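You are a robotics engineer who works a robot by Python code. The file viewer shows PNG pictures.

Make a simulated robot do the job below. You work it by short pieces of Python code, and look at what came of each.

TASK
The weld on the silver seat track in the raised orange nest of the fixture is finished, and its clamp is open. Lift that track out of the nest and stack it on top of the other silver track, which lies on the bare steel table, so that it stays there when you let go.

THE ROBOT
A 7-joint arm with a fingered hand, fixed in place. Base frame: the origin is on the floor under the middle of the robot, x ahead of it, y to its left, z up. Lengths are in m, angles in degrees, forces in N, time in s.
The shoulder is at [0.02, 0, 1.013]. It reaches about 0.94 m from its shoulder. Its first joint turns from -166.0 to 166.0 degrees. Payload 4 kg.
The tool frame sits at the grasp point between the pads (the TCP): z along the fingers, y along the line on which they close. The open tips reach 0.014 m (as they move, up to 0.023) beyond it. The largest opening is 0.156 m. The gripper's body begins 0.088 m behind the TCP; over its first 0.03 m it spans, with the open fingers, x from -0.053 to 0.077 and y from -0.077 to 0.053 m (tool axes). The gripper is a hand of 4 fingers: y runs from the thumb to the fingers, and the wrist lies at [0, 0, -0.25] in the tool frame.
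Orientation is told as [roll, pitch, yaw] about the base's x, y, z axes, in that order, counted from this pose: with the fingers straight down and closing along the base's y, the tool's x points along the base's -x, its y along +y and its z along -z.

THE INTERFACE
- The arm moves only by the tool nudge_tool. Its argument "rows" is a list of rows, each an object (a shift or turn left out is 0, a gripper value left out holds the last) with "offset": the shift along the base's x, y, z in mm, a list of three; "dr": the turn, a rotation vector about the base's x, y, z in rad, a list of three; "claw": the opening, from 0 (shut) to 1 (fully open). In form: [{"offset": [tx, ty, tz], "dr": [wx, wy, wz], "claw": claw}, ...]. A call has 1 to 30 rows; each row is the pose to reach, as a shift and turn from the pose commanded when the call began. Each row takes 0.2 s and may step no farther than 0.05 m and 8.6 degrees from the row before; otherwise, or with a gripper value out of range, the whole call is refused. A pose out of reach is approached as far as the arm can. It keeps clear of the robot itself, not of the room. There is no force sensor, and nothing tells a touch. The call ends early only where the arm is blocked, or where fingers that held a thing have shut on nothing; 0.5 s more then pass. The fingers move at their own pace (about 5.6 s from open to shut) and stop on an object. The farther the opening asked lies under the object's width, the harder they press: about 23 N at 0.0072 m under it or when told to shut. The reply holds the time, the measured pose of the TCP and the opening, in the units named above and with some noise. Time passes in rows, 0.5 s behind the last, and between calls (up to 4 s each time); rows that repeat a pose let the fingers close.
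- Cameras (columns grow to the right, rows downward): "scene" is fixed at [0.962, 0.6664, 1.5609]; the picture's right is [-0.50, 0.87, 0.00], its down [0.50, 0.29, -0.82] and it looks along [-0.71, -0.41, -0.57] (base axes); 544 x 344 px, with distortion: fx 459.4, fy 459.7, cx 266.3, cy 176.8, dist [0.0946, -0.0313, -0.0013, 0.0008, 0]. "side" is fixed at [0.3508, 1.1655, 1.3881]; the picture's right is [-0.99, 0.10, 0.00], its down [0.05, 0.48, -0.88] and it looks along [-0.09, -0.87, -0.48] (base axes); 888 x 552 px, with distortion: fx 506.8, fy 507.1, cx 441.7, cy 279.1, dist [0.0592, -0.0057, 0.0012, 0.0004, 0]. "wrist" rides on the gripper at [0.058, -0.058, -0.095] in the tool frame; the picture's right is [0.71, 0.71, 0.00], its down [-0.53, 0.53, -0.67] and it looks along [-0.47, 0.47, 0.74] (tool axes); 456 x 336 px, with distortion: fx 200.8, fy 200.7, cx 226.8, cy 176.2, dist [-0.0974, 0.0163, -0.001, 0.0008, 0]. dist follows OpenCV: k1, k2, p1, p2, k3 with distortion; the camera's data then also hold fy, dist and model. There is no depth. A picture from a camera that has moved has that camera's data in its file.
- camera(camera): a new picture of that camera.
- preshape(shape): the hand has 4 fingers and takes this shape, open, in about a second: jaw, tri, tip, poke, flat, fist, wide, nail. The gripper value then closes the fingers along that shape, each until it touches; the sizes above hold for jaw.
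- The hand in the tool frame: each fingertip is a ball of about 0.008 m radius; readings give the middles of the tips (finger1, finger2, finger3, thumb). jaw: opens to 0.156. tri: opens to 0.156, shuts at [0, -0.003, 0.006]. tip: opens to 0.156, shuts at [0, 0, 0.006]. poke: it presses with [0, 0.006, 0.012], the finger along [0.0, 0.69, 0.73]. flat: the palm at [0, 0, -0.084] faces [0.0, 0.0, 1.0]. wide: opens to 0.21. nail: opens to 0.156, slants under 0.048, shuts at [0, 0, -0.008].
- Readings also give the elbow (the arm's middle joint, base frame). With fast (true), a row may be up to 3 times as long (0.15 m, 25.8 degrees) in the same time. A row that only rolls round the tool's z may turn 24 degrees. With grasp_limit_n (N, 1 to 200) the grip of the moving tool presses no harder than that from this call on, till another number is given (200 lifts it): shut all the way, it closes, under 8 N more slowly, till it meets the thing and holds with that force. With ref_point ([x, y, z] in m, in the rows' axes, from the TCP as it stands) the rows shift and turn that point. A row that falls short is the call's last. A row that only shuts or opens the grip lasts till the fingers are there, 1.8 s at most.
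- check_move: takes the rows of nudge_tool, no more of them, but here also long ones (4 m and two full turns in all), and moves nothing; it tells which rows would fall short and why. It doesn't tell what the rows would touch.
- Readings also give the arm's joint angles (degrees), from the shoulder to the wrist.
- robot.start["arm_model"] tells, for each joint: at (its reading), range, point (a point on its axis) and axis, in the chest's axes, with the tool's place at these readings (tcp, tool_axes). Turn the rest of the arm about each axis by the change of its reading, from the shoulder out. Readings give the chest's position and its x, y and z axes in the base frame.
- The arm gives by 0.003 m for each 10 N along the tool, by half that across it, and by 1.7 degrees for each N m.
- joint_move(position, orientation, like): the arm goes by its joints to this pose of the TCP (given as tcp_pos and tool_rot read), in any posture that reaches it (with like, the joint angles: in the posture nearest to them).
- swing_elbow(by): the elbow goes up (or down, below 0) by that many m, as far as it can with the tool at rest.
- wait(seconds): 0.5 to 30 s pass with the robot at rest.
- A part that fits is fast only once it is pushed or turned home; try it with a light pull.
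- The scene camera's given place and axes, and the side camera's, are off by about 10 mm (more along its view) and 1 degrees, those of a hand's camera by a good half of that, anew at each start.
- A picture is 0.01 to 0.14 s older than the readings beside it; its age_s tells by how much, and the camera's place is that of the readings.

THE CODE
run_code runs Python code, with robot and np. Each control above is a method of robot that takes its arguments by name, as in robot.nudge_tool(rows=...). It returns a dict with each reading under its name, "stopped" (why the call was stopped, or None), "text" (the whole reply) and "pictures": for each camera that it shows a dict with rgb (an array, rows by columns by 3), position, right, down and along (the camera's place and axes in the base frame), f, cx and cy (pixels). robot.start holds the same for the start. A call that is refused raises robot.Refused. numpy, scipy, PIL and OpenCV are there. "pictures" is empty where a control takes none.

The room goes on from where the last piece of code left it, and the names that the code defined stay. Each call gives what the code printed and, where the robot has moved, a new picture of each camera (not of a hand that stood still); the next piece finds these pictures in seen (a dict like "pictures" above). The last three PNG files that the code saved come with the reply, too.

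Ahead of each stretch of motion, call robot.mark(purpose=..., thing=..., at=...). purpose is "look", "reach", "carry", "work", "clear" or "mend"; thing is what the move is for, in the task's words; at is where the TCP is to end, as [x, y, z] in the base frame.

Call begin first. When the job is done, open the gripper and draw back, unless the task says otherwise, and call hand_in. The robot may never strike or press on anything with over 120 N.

Request:
begin()

```text
The code runs in /workdir/runs/start0.
t: 0.0
tcp_pos: [0.1188, 0.3908, 1.187]
tool_rot: [0.0, 0.0, 0.0]
width: 0.1558
shape: jaw
fingertips: [[0.0866, 0.0, 0.0065], [0.0005, 0.0864, 0.0064], [-0.086, 0.0001, 0.0063], [-0.0004, -0.087, 0.006]]
joint angles: [-5.3, 25.0, 98.5, 77.3, 154.3, -105.1, -172.5]
elbow: [0.1466, 0.046, 1.308]
chest position: [0.0016, -0.0005, 1.0135]
chest axes: [[1.0, 0.0, 0.0], [0.0, 1.0, 0.0], [0.0, 0.0, 1.0]]
at 0 s; pictures: scene, wrist, side
```

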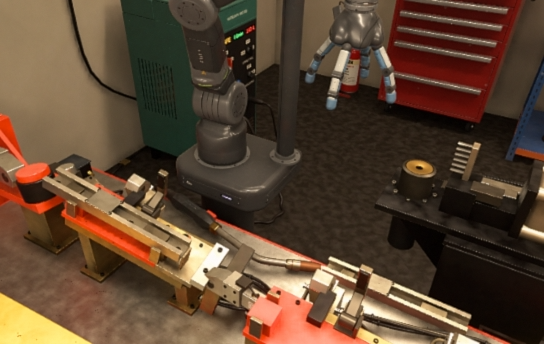

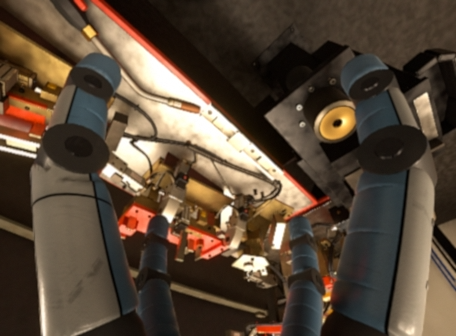

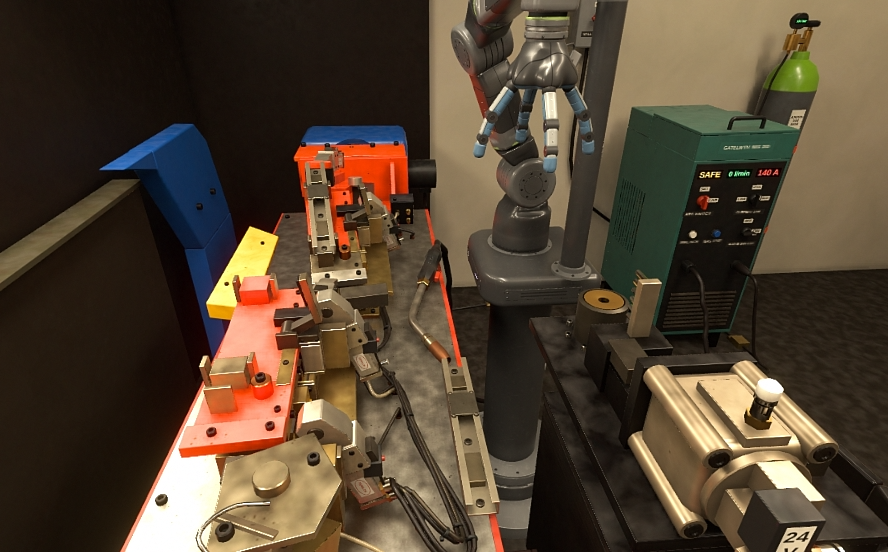

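```python
import cv2, os
from PIL import Image
print(robot.start.keys())
print(robot.start['arm_model'])
P=robot.start['pictures']
for k,v in P.items():
    print(k,{a:b for a,b in v.items() if a!='rgb'}, v['rgb'].shape)
def crop(p,box,s,name):
    im=Image.fromarray(p['rgb']).crop(box)
    im=im.resize((im.width*s,im.height*s),Image.BICUBIC); im.save(name)
crop(P['scene'],(0,130,272,344),4,'a.png')
crop(P['scene'],(272,200,544,344),4,'b.png')
crop(P['side'],(270,120,470,320),5,'c.png')
```

```text
dict_keys(['stopped', 'text', 't', 'tcp_pos', 'tool_rot', 'width', 'shape', 'fingertips', 'joint angles', 'elbow', 'chest position', 'chest axes', 'pictures', 'arm_model'])
{'at': [-5.32, 25.03, 98.48, 77.31, 154.32, -105.07, -172.46], 'range': [[-164.0, 164.0], [-84.0, 118.0], [-147.0, 147.0], [2.0, 147.0], [-164.0, 164.0], [-115.0, 55.0], [-172.0, 172.0]], 'point': [[0.02, 0.0, -0.1647], [0.02, 0.0, 0.0], [0.0612, 0.0038, 0.0885], [0.1488, 0.049, 0.2974], [0.1512, 0.1541, 0.3602], [0.1198, 0.3912, 0.4246], [0.1198, 0.3912, 0.3546]], 'axis': [[0.0, 0.0, -1.0], [-0.0928, 0.9957, 0.0], [0.4213, 0.0393, 0.9061], [-0.8786, -0.23, 0.4185], [-0.1267, 0.9573, 0.26], [0.9913, 0.1313, -0.0001], [-0.0001, 0.0, -1.0]], 'slides': [False, False, False, False, False, False, False], 'tcp': [0.1198, 0.3912, 0.1742], 'tool_axes': [[-1.0, 0.0, 0.0001], [0.0, 1.0, 0.0], [-0.0001, 0.0, -1.0]]}
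scene {'position': array([0.962 , 0.6664, 1.5609]), 'right': array([-0.4988,  0.8667,  0.    ]), 'down': array([ 0.4977,  0.2864, -0.8187]), 'along': array([-0.7096, -0.4084, -0.5742]), 'f': 459.4, 'cx': 266.3, 'cy': 176.8, 'fy': 459.7, 'dist': array([ 0.0946, -0.0313, -0.0013,  0.0008,  0.    ]), 'model': 'radial', 'age_s': 0.084} (344, 544, 3)
wrist {'position': array([0.0623, 0.3328, 1.2836]), 'right': array([-0.7079,  0.7063,  0.    ]), 'down': array([0.5256, 0.5267, 0.6681]), 'along': array([ 0.4719,  0.4729, -0.7441]), 'f': 200.8, 'cx': 226.8, 'cy': 176.2, 'fy': 200.7, 'dist': array([-0.0974,  0.0163, -0.001 ,  0.0008,  0.    ]), 'model': 'radial', 'age_s': 0.042} (336, 456, 3)
side {'position': array([0.3508, 1.1655, 1.3881]), 'right': array([-0.9949,  0.1013,  0.    ]), 'down': array([ 0.0489,  0.4808, -0.8755]), 'along': array([-0.0887, -0.871 , -0.4832]), 'f': 506.8, 'cx': 441.7, 'cy': 279.1, 'fy': 507.1, 'dist': array([ 0.0592, -0.0057,  0.0012,  0.0004,  0.    ]), 'model': 'radial', 'age_s': 0.07} (552, 888, 3)
at 0 s; pictures: a.png, b.png, c.png
```

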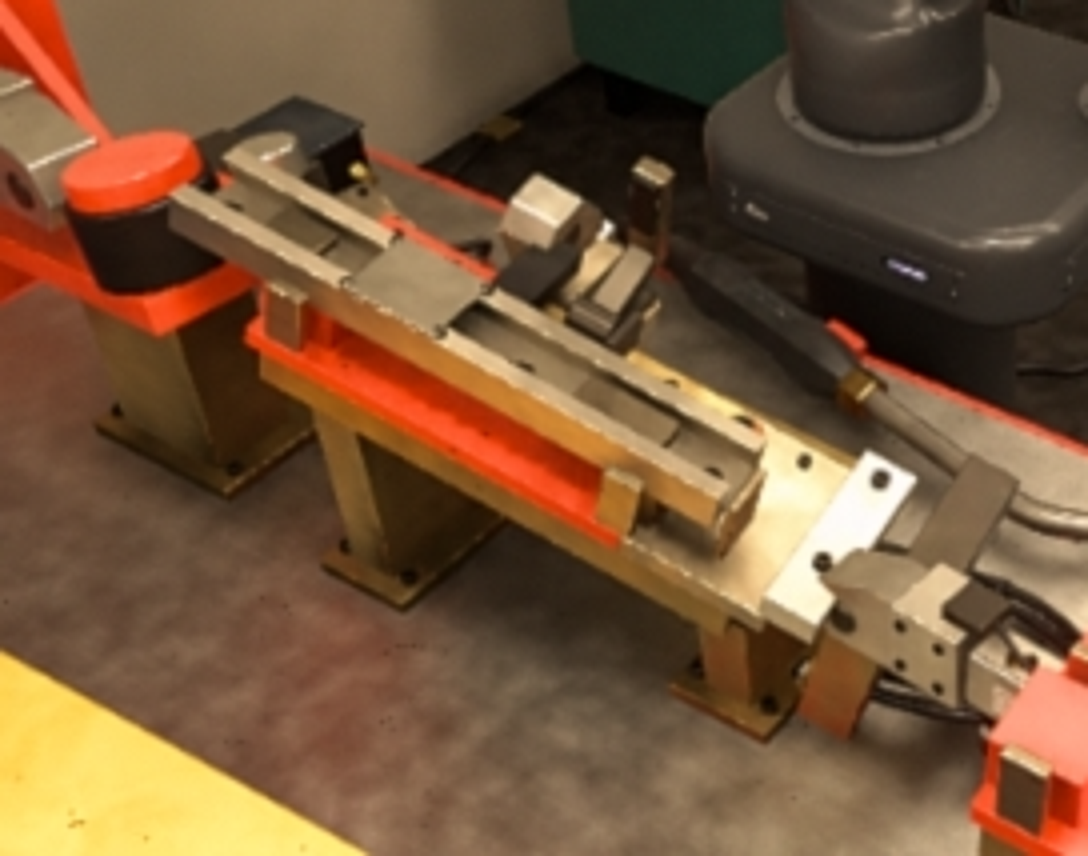

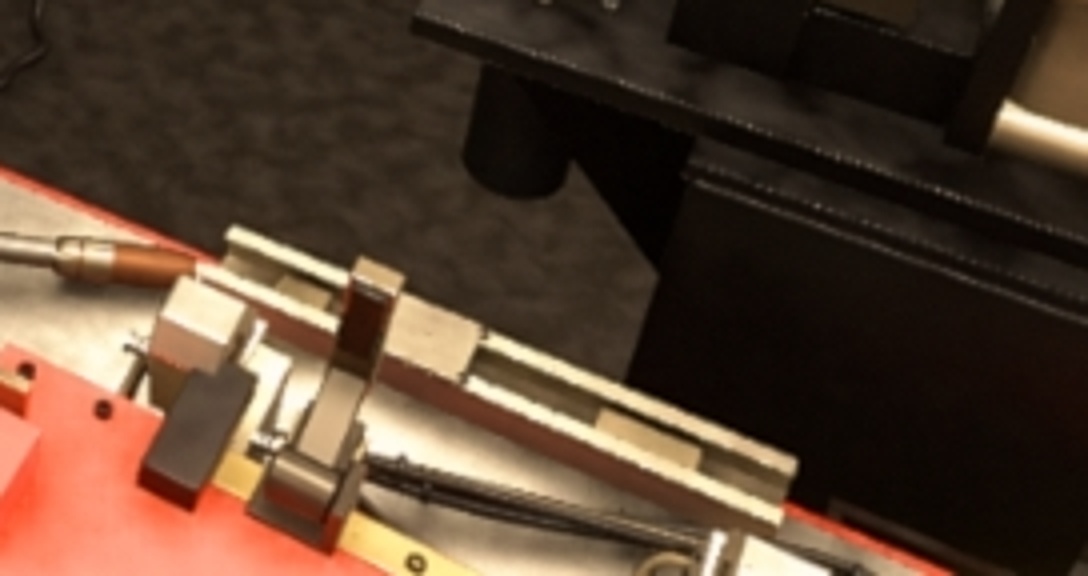

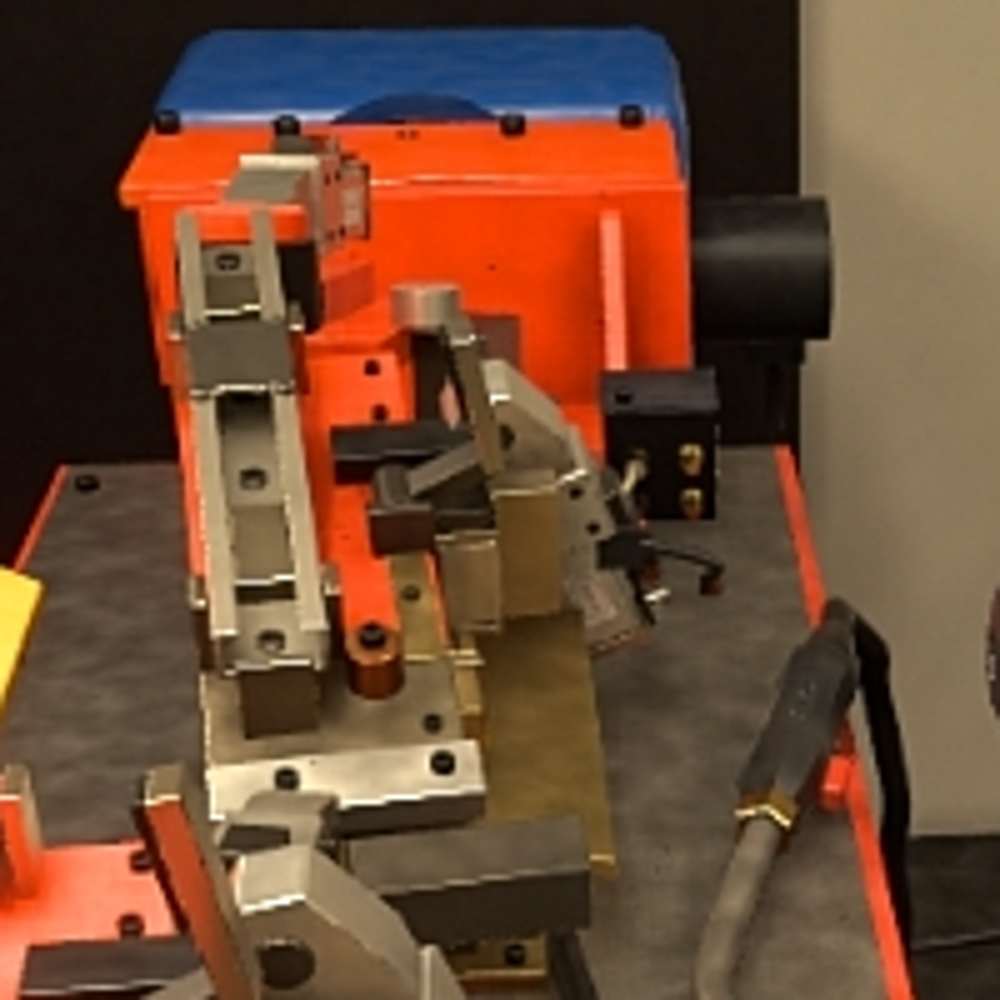

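```python
def avgpic(cam,n=6):
    L=[]
    for i in range(n):
        r=robot.camera(camera=cam); p=r['pictures'][cam]; L.append(p['rgb'].astype(float))
    p=dict(p); p['rgb']=np.clip(np.mean(L,0)+.5,0,255).astype(np.uint8); return p,r
A={}
for c in ['scene','side','wrist']:
    A[c],r=avgpic(c,4)
print(r['text'])
def crop(p,box,s,name,grid=10):
    im=Image.fromarray(p['rgb']).crop(box)
    im=np.array(im.resize((im.width*s,im.height*s),Image.LANCZOS))
    if grid:
        for x in range(-(-box[0]//grid)*grid,box[2],grid):
            X=int((x-box[0]+.5)*s); cv2.line(im,(X,0),(X,8),(0,255,255),1); cv2.putText(im,str(x),(X-12,20),0,.38,(0,255,255),1)
        for y in range(-(-box[1]//grid)*grid,box[3],grid):
            Y=int((y-box[1]+.5)*s); cv2.line(im,(0,Y),(8,Y),(0,255,255),1); cv2.putText(im,str(y),(10,Y+4),0,.38,(0,255,255),1)
    Image.fromarray(im).save(name)
crop(A['side'],(410,335,530,535),6,'a.png')
crop(A['side'],(290,150,370,280),9,'b.png')
crop(A['wrist'],(150,70,330,250),6,'c.png')
```

```text
taken
at 0 s; pictures: a.png, b.png, c.png
```

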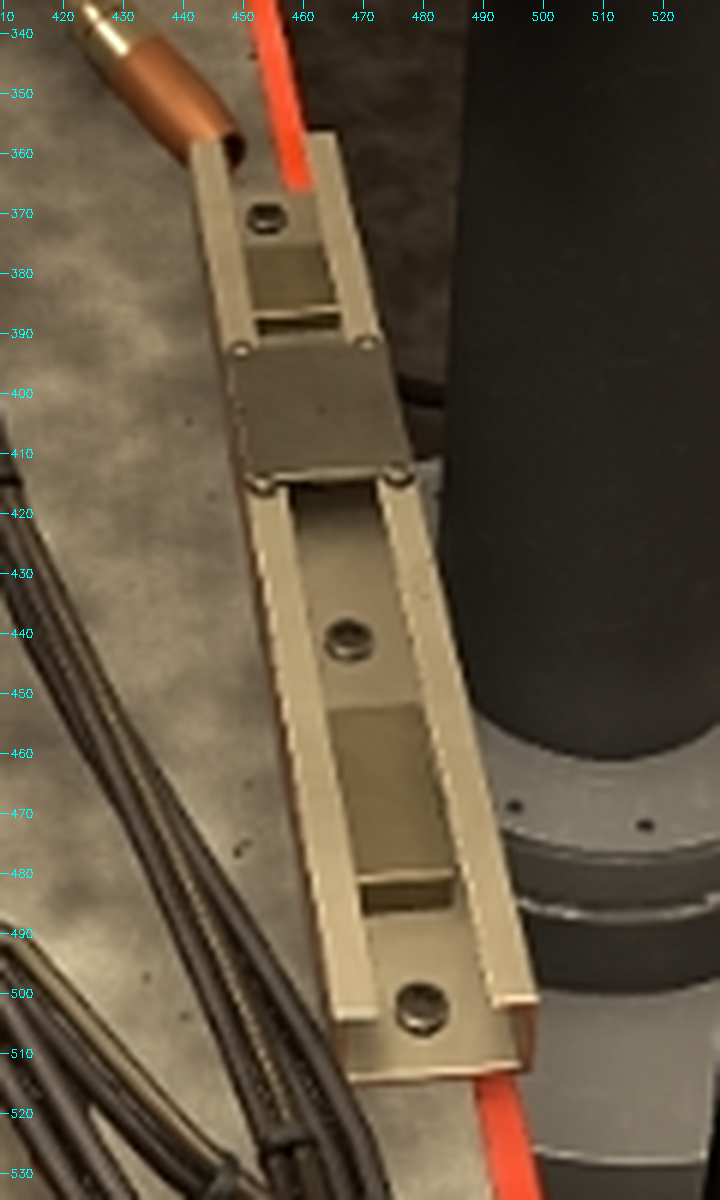

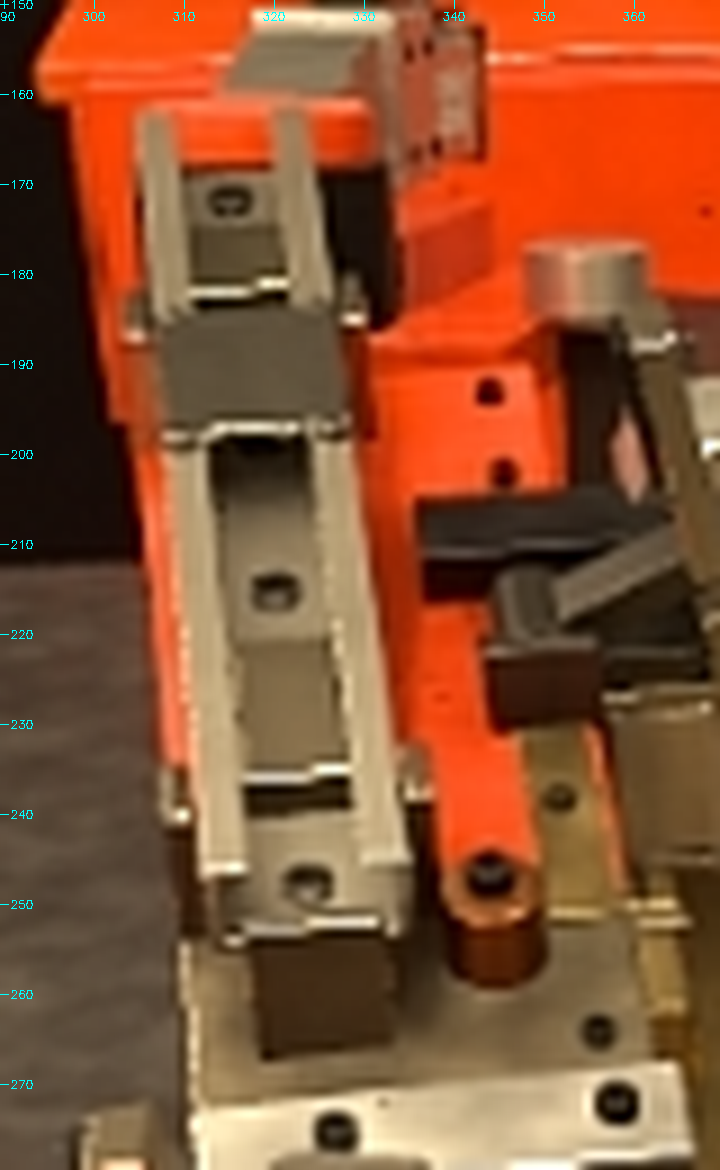

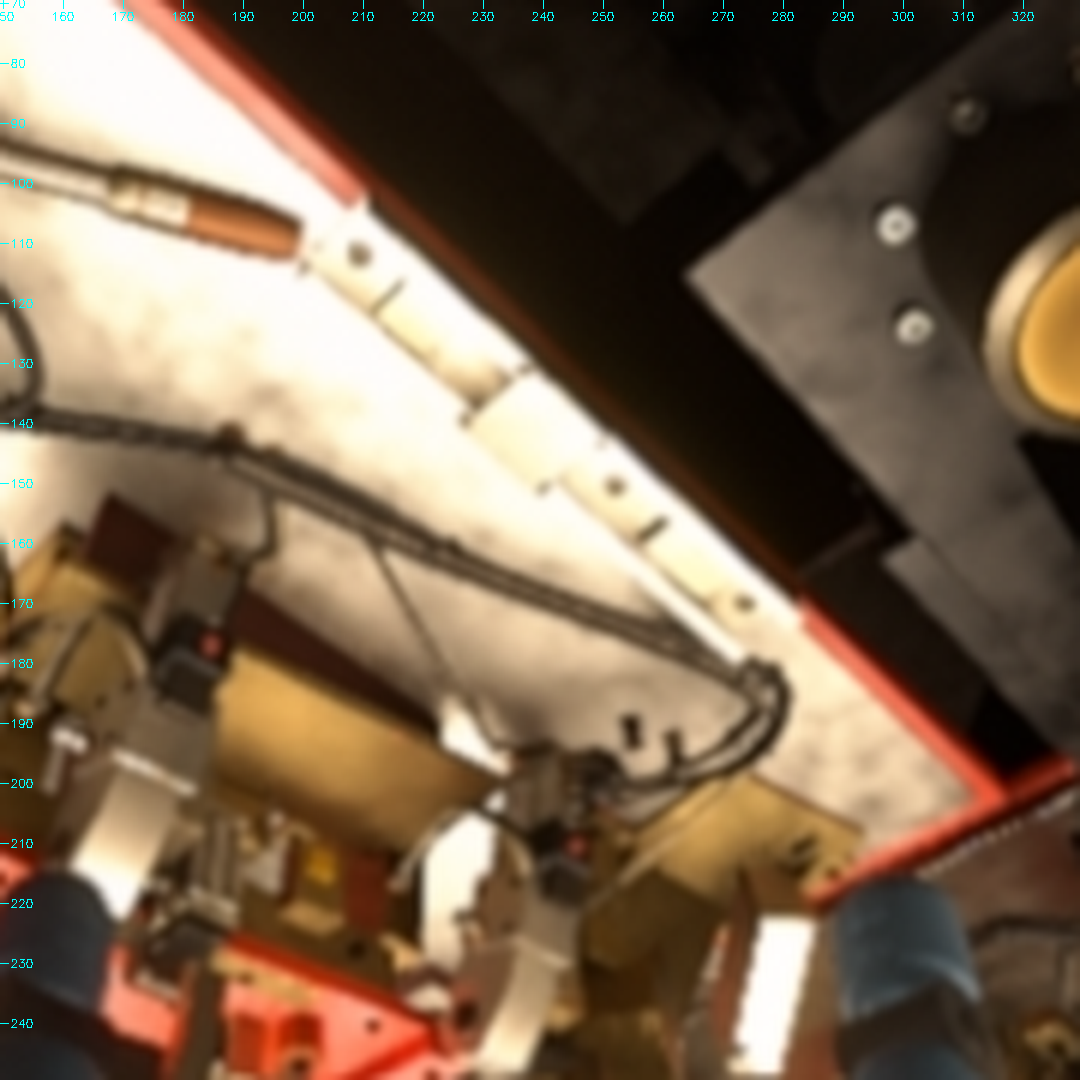

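```python
crop(A['scene'],(30,155,205,285),7,'a.png')
crop(A['scene'],(305,245,485,344),7,'b.png')
crop(A['scene'],(290,0,410,120),8,'c.png')
```

```text
at 0 s; pictures: a.png, b.png, c.png
```

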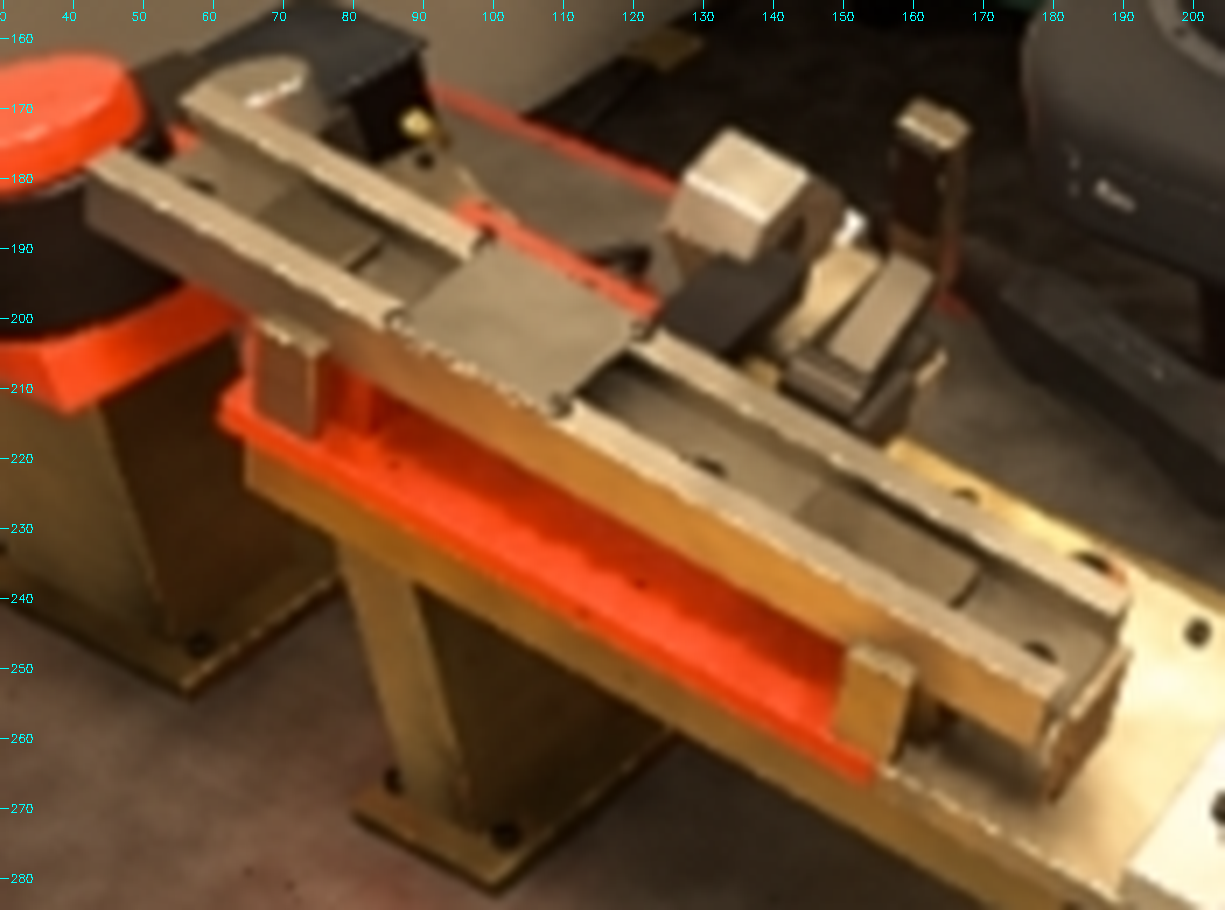

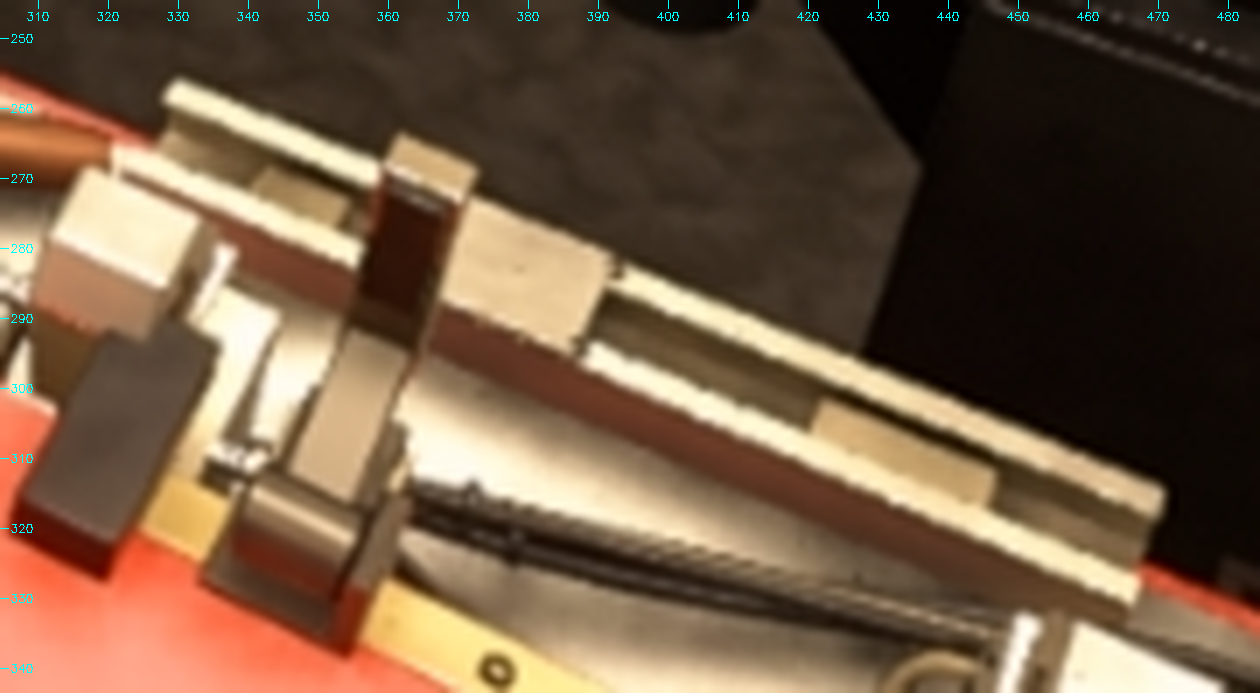

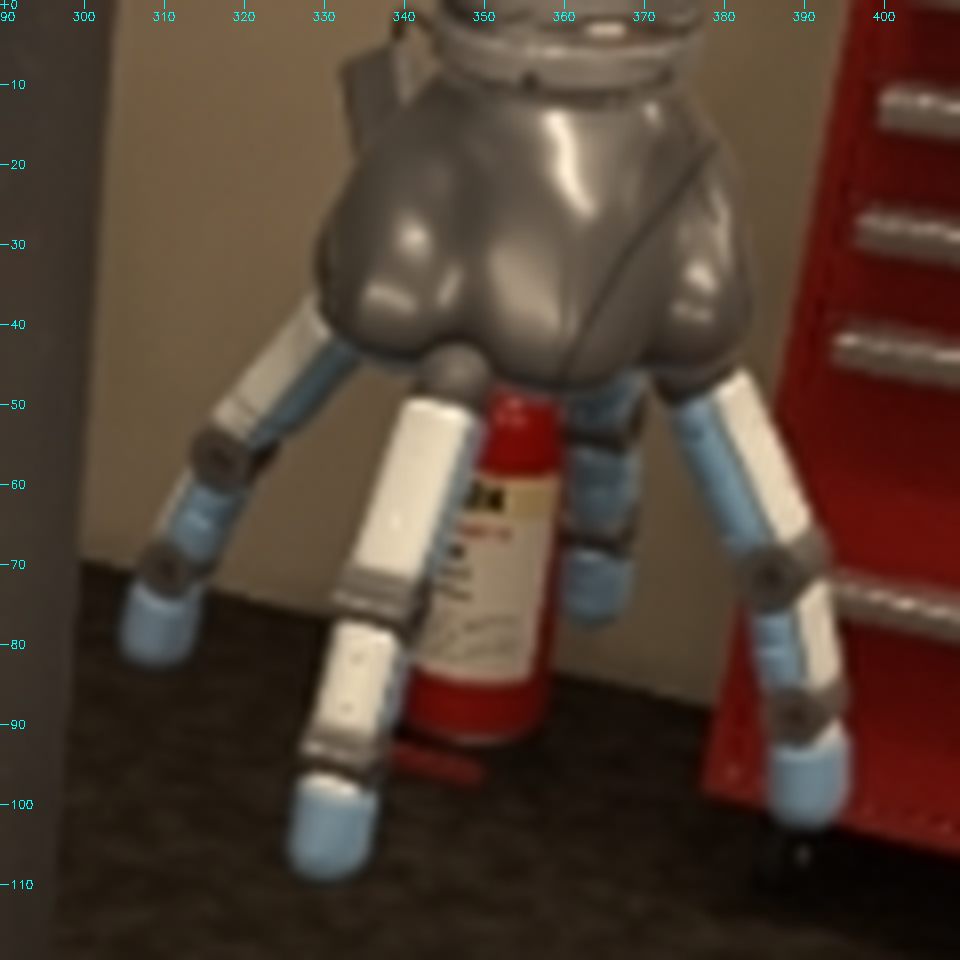

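```python
def K(p): return np.array([[p['f'],0,p['cx']],[0,p.get('fy',p['f']),p['cy']],[0,0,1]])
def Rm(p):
    R=np.array([p['right'],p['down'],p['along']]); u,s,vt=np.linalg.svd(R); return u@vt
def proj(p,X):
    X=np.atleast_2d(np.array(X,float)); Xc=(X-p['position'])@Rm(p).T
    return cv2.projectPoints(Xc,np.zeros(3),np.zeros(3),K(p),np.array(p['dist'],float))[0][:,0]
def ray(p,uv):
    n=cv2.undistortPointsIter(np.array([[uv]],float),K(p),np.array(p['dist'],float),None,None,(3,100,1e-9))[0,0]
    d=Rm(p).T@np.array([n[0],n[1],1]); return d/np.linalg.norm(d)
def onz(p,uv,z):
    d=ray(p,uv); return p['position']+d*(z-p['position'][2])/d[2]
def tri(obs):
    M=np.zeros((3,3));b=np.zeros(3)
    for p,uv in obs:
        d=ray(p,uv);N=np.eye(3)-np.outer(d,d);M+=N;b+=N@p['position']
    X=np.linalg.solve(M,b); return X,[np.round(proj(p,X)[0]-uv,1) for p,uv in obs]
np.set_printoptions(precision=4,suppress=True)
R0=np.diag([-1.,1,-1])
tips=np.array(robot.start['tcp_pos'])+np.array(robot.start['fingertips'])@R0.T
for c in A: print(c,proj(A[c],tips))
crop(A['side'],(460,70,610,180),7,'a.png')
crop(A['wrist'],(0,0,456,336),3,'b.png',20)
crop(A['side'],(170,260,420,552),4,'c.png',20)
```

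```text
scene [[371.7411  68.7753]
 [399.8022  92.1284]
 [340.2497  99.8324]
 [317.2061  74.9237]]
side [[593.4814 147.8641]
 [556.0197 165.4804]
 [484.8302 151.268 ]
 [525.4546 136.1648]]
wrist [[356.4941  63.432 ]
 [298.6764 218.4068]
 [157.8679 218.5011]
 [ 99.9959  63.4591]]
at 0 s; pictures: a.png, b.png, c.png
```

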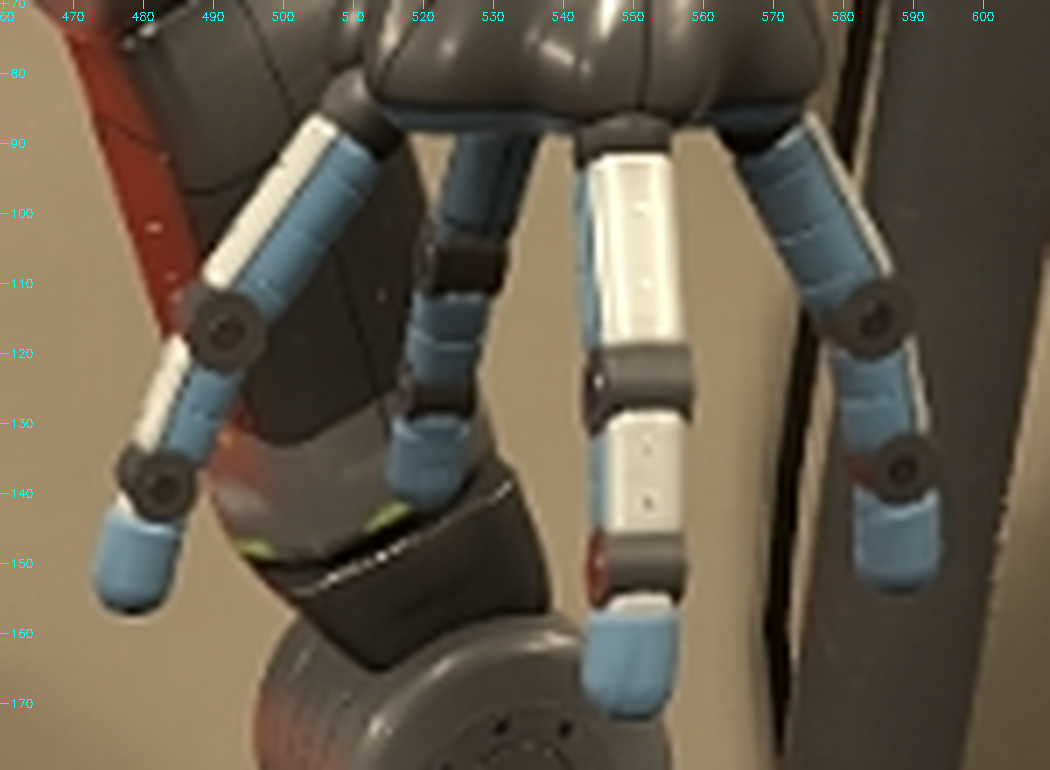

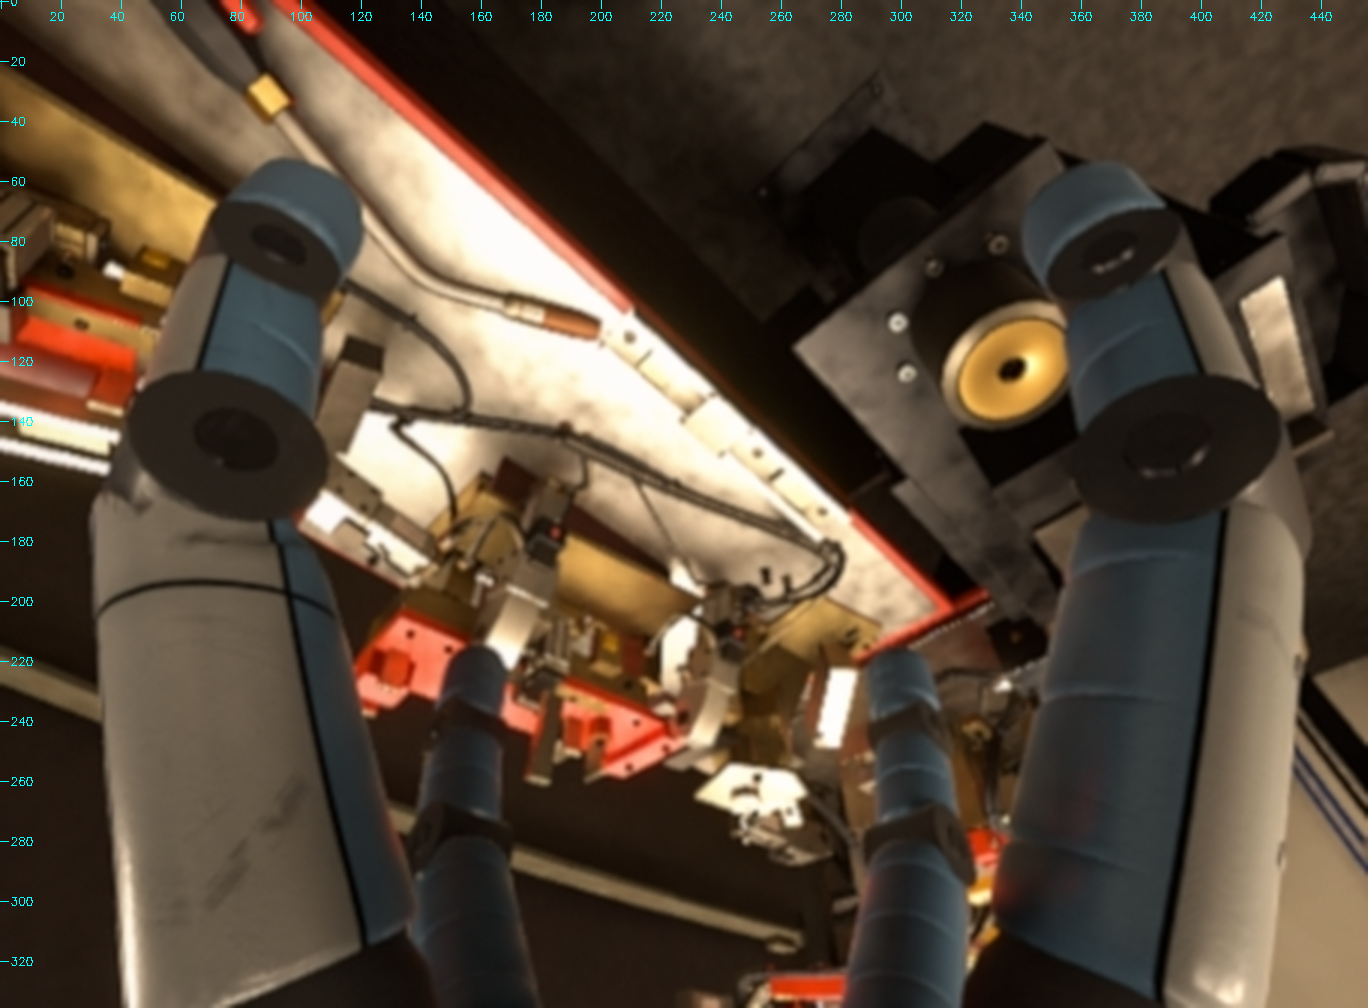

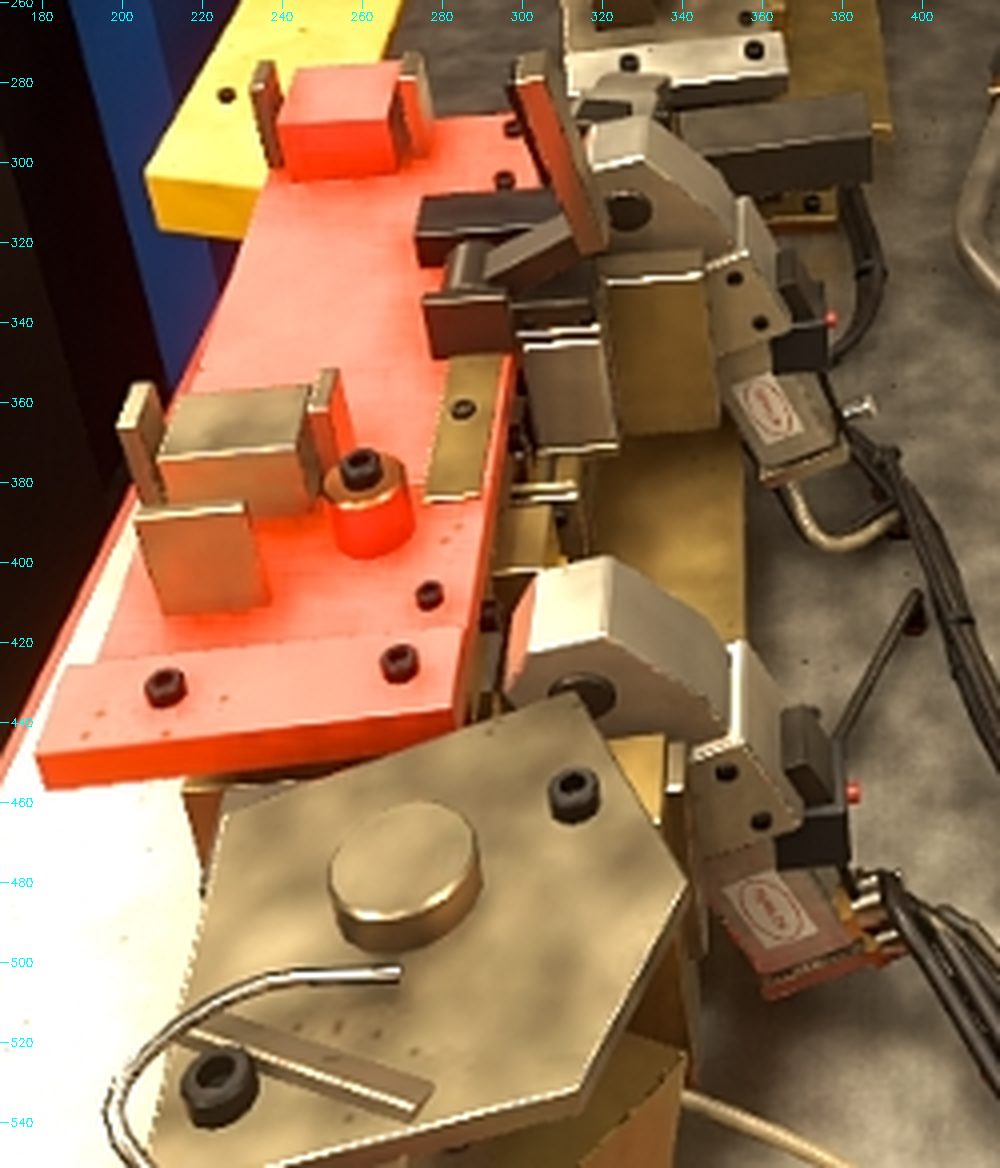

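```python
crop(A['scene'],(365,130,505,230),8,'a.png')
crop(A['side'],(520,265,680,365),7,'b.png')
crop(A['scene'],(180,195,340,325),7,'c.png')
```

```text
at 0 s; pictures: a.png, b.png, c.png
```

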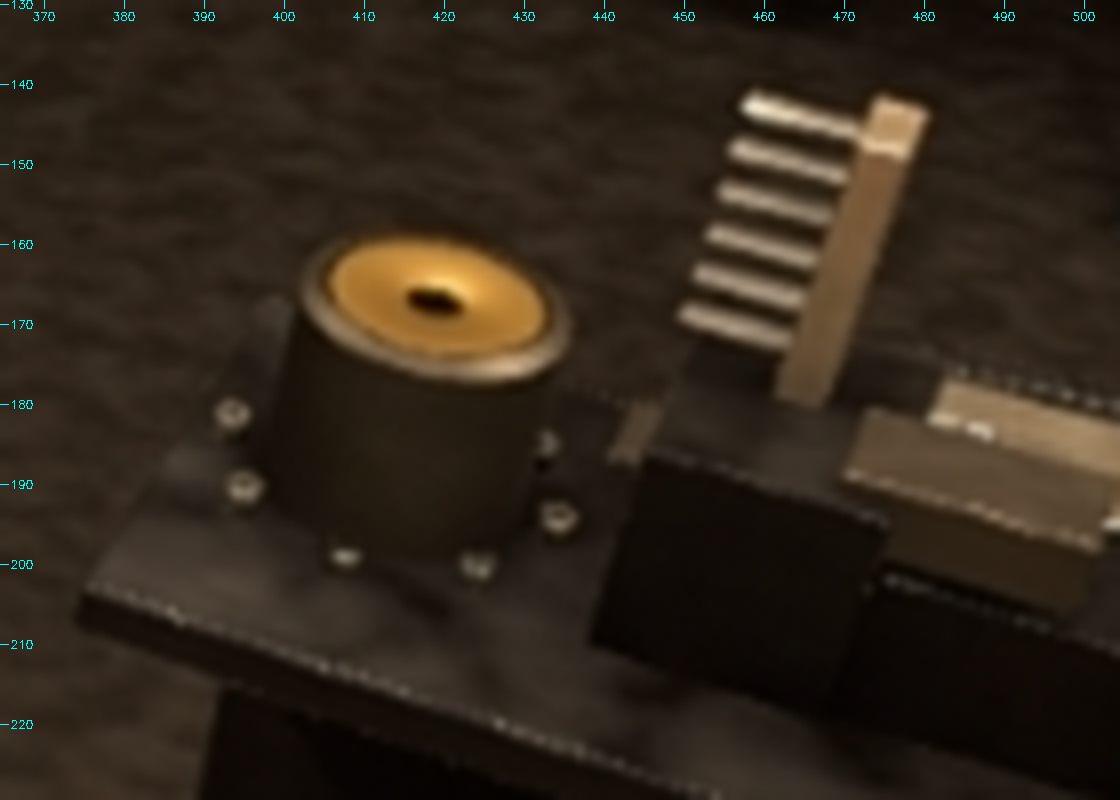

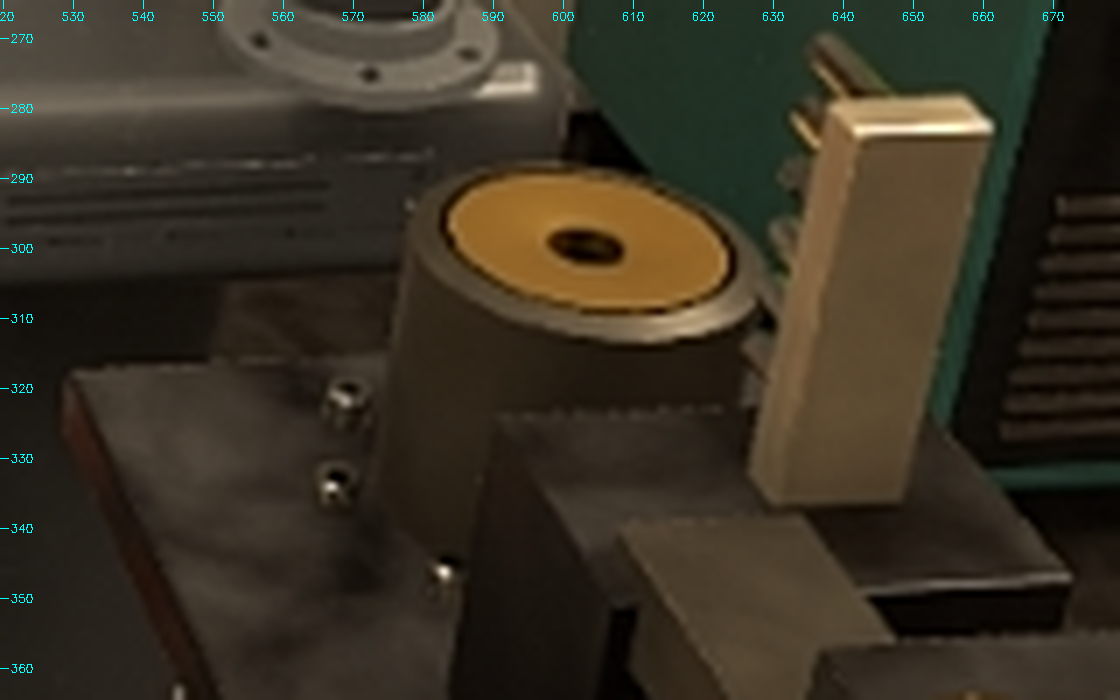

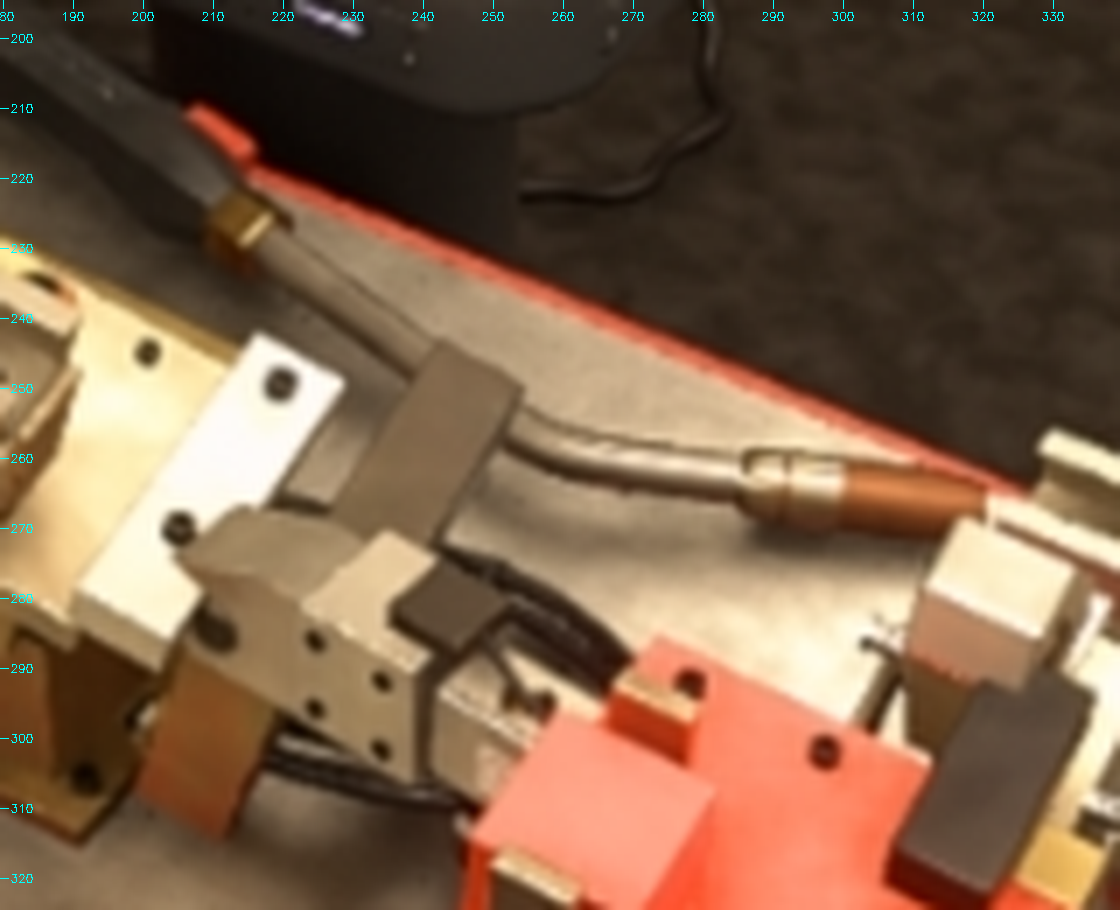

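```python
from scipy.spatial.transform import Rotation as Rot
from scipy.optimize import least_squares
views={'scene':(A['scene'],'scene'),'side':(A['side'],'side'),'w0':(A['wrist'],'wrist')}
known={'f1':tips[0],'f2':tips[1],'f3':tips[2],'th':tips[3]}
obs={
'f1':{'scene':(364,73.7),'side':(587.7,148.2)},'f2':{'scene':(390.5,98.2),'side':(549.2,165.7)},
'f3':{'scene':(330.6,104.4),'side':(478.4,151.5)},'th':{'scene':(309,78.3),'side':(520.3,136.6)},
'U_fp':{'scene':(42.3,178.3),'side':(305,162)},'U_fm':{'scene':(58.5,166.3),'side':(323.7,161.5)},
'U_np':{'scene':(179.5,254.3),'side':(312,246)},'U_nm':{'scene':(191.3,239),'side':(335,245)},
'Uw_fp':{'scene':(86.5,200),'side':(308.3,184.7)},'Uw_fm':{'scene':(99,188),'side':(324.8,183.7)},
'Uw_np':{'scene':(109.7,212.3),'side':(309.3,198)},'Uw_nm':{'scene':(121,201.5),'side':(326.7,197)},
'L_fp':{'scene':(320.3,268),'side':(441.3,358)},'L_fm':{'scene':(330,255.7),'side':(465.2,356.3)},
'L_np':{'scene':(466.5,330.3),'side':(464.8,503.3)},'L_nm':{'scene':(471,314.5),'side':(499.3,501)},
'Lw_fp':{'side':(449.7,392.7),'w0':(227.3,139.3)},'Lw_fm':{'side':(470.7,391.5),'w0':(237,131)},
'Lw_np':{'side':(453.3,415.2),'w0':(240,151),'scene':(387.5,294)},'Lw_nm':{'side':(475.8,413.7),'w0':(250,143),'scene':(392.7,283)},
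'Lr1':{'side':(454,370.5),'w0':(209.3,112)},'Lr2':{'side':(467.7,441),'w0':(252,150.5)},'Lr3':{'side':(479.7,502.3),'w0':(273.5,170)},
'b1':{'scene':(219.7,249.3),'side':(358.2,272.2)},'b2':{'scene':(205.1,270),'side':(327,275.3)},'b3':{'scene':(200.7,244.9),'side':(356.2,264.1)},
'b4':{'scene':(297.4,301.8),'side':(295.7,304.5)},'b5':{'scene':(278.2,292.2),'side':(298,291.5)},
'clampN':{'scene':(366,268.3),'side':(302,276.5)},'clampF':{'scene':(163,172),'side':(361.5,185.5)},
'tt':{'scene':(418.8,167.1),'side':(603.2,299.7),'w0':(337.3,122.5)},
'tb1':{'scene':(395,190.5),'side':(568.8,322),'w0':(298.8,107)},'tb2':{'scene':(407.7,198.7),'side':(567.5,334),'w0':(301.9,124)},
'tc':{'scene':(375,202.7),'side':(529.3,317.7),'w0':(263.5,115.3)},
}
def corr(p,c):
    q=dict(p);R=Rm(p);R2=Rot.from_rotvec(c[3:]).as_matrix()@R
    q['position']=p['position']+R.T@c[:3];q['right'],q['down'],q['along']=R2;return q
cams=['scene','side','wrist']
def BA(extra=None):
    names=[n for n in obs if len(obs[n])>1 or n in known]
    X0=[known[n] if n in known else tri([(views[v][0],uv) for v,uv in obs[n].items()])[0] for n in names]
    def unpack(x): return {c:x[6*i:6*i+6] for i,c in enumerate(cams)},dict(zip(names,x[18:].reshape(-1,3)))
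    def res(x):
        C,X=unpack(x);r=[]
        for c in cams:
            s=.6 if c=='wrist' else 1
            r+=list(C[c]/(s*np.array([.006,.006,.012,.011,.011,.011])))
        for v,(p,c) in views.items():
            ns=[n for n in names if v in obs[n]]
            if ns: r+=list(((proj(corr(p,C[c]),[X[n] for n in ns])-np.array([obs[n][v] for n in ns]))/.5).ravel())
        for n in known: r+=list((X[n]-known[n])/.001)
        if extra: r+=list(extra(X))
        return np.array(r)
    s=least_squares(res,np.r_[np.zeros(18),np.ravel(X0)],loss='soft_l1',f_scale=2,x_scale=.01)
    C,X=unpack(s.x);sd=np.sqrt(np.diag(np.linalg.inv(s.jac.T@s.jac)));Cs,Xs=unpack(sd)
    V={v:corr(p,C[c]) for v,(p,c) in views.items()}
    return C,X,Xs,V,s.cost
def ex(X):
    r=[]
    for T in 'UL':
        z=np.array([X[T+'_'+k][2] for k in ['fp','fm','np','nm']]); r+=list((z-z.mean())/.001)
    return r
C,X,Xs,V,cost=BA(ex);print(C,cost)
for n in X: print(n,X[n],Xs[n],{v:np.round(proj(V[v],X[n])[0]-uv,1).tolist() for v,uv in obs[n].items()})
```

```text
{'scene': array([ 0.0072, -0.0054,  0.0109,  0.0006, -0.0187,  0.0318]), 'side': array([ 0.0007, -0.0097,  0.0089,  0.0109, -0.0159,  0.012 ]), 'wrist': array([ 0.    , -0.0031,  0.0032,  0.0021, -0.0045,  0.0014])} 324.1959364065922
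f1 [0.0324 0.391  1.1812] [0.0008 0.0008 0.0008] {'scene': [-0.3, -0.3], 'side': [0.1, 0.5]}
f2 [0.1191 0.4768 1.1815] [0.0008 0.0008 0.0008] {'scene': [-0.0, -0.2], 'side': [0.2, 0.5]}
f3 [0.2048 0.3909 1.18  ] [0.0008 0.0008 0.0008] {'scene': [0.1, -0.1], 'side': [-0.1, -0.2]}
th [0.1185 0.3042 1.1801] [0.0009 0.0009 0.0008] {'scene': [0.0, -0.1], 'side': [-0.4, -0.3]}
U_fp [ 0.5296 -0.0405  1.0359] [0.0038 0.0051 0.0037] {'scene': [-0.4, 0.5], 'side': [0.8, 1.3]}
U_fm [ 0.4872 -0.0485  1.0356] [0.0038 0.0052 0.0036] {'scene': [-0.4, 0.8], 'side': [1.1, 0.8]}
U_np [0.4944 0.2492 0.9623] [0.0032 0.0028 0.0029] {'scene': [0.5, -0.8], 'side': [-1.0, -0.5]}
U_nm [0.4511 0.2422 0.9609] [0.0029 0.0028 0.0029] {'scene': [0.6, -0.4], 'side': [-0.7, -1.1]}
Uw_fp [0.5158 0.0536 1.0162] [0.0034 0.0039 0.0032] {'scene': [-0.0, -0.1], 'side': [-0.1, 0.1]}
Uw_fm [0.48   0.0477 1.0176] [0.0033 0.0039 0.0031] {'scene': [0.0, 0.6], 'side': [0.3, -0.6]}
Uw_np [0.5095 0.1022 1.0037] [0.0033 0.0035 0.003 ] {'scene': [-0.0, -0.0], 'side': [-0.0, 0.0]}
Uw_nm [0.4741 0.0949 1.0025] [0.0032 0.0035 0.0029] {'scene': [-0.0, -0.1], 'side': [-0.0, 0.1]}
L_fp [0.2612 0.438  0.824 ] [0.0023 0.0027 0.0028] {'scene': [0.8, -0.2], 'side': [-0.4, -0.7]}
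L_fm [0.218  0.4404 0.8256] [0.0023 0.0025 0.0027] {'scene': [0.2, -0.0], 'side': [-0.1, -0.2]}
L_np [0.2629 0.7355 0.8271] [0.0026 0.003  0.0028] {'scene': [-0.4, 0.5], 'side': [0.3, 0.1]}
L_nm [0.2188 0.7361 0.8268] [0.0025 0.0029 0.0028] {'scene': [-0.4, 0.2], 'side': [0.1, 0.2]}
Lw_fp [0.257  0.5324 0.8259] [0.0023 0.0025 0.0028] {'side': [0.1, 0.0], 'w0': [-0.1, 0.1]}
Lw_fm [0.2225 0.5324 0.8257] [0.0022 0.0024 0.0028] {'side': [0.1, 0.0], 'w0': [-0.2, 0.1]}
Lw_np [0.2578 0.5835 0.8271] [0.0023 0.0024 0.0027] {'side': [0.1, -0.1], 'w0': [0.1, 0.2], 'scene': [-0.2, 0.2]}
Lw_nm [0.2226 0.5833 0.8267] [0.0023 0.0024 0.0027] {'side': [0.3, 0.1], 'w0': [-0.1, 0.4], 'scene': [-0.3, 0.1]}
Lr1 [0.2399 0.4541 0.806 ] [0.0023 0.0025 0.003 ] {'side': [-0.4, -0.1], 'w0': [0.5, -0.3]}
Lr2 [0.2403 0.617  0.8067] [0.0024 0.0027 0.003 ] {'side': [-0.1, -0.0], 'w0': [0.2, -0.1]}
Lr3 [0.2404 0.7203 0.8064] [0.0026 0.003  0.0032] {'side': [-0.0, -0.0], 'w0': [0.0, -0.0]}
b1 [0.4072 0.2738 0.9136] [0.0027 0.0025 0.0027] {'scene': [0.0, 0.0], 'side': [0.0, -0.0]}
b2 [0.4662 0.2817 0.9133] [0.003  0.0026 0.0028] {'scene': [-0.0, -0.2], 'side': [-0.1, 0.1]}
b3 [0.413  0.2314 0.909 ] [0.0028 0.0028 0.0028] {'scene': [-0.0, -0.1], 'side': [-0.1, 0.1]}
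b4 [0.4898 0.4831 0.9755] [0.0028 0.0022 0.0023] {'scene': [-0.0, -0.2], 'side': [-0.1, 0.2]}
b5 [0.4907 0.4486 0.9778] [0.0028 0.0022 0.0023] {'scene': [-0.0, -0.3], 'side': [-0.1, 0.2]}
clampN [0.4585 0.5704 1.0717] [0.0024 0.0022 0.0019] {'scene': [0.0, 0.0], 'side': [0.0, -0.0]}
clampF [0.3968 0.1357 1.0413] [0.0027 0.0029 0.0024] {'scene': [-0.0, 0.1], 'side': [0.0, -0.1]}
tt [0.0383 0.5503 1.0037] [0.0016 0.0018 0.0018] {'scene': [0.1, 0.1], 'side': [-0.1, -0.1], 'w0': [0.0, -0.1]}
tb1 [0.0707 0.5196 0.9459] [0.0017 0.0018 0.002 ] {'scene': [0.3, 0.6], 'side': [0.2, -0.4], 'w0': [-0.2, -0.1]}
tb2 [0.084  0.5517 0.9463] [0.0017 0.0019 0.002 ] {'scene': [0.3, 0.1], 'side': [-0.0, -0.1], 'w0': [-0.1, -0.2]}
tc [0.1262 0.493  0.9383] [0.0017 0.0018 0.002 ] {'scene': [-0.0, -0.0], 'side': [-0.0, 0.0], 'w0': [0.0, 0.0]}
at 0 s; pictures: none, as the robot has not moved
```

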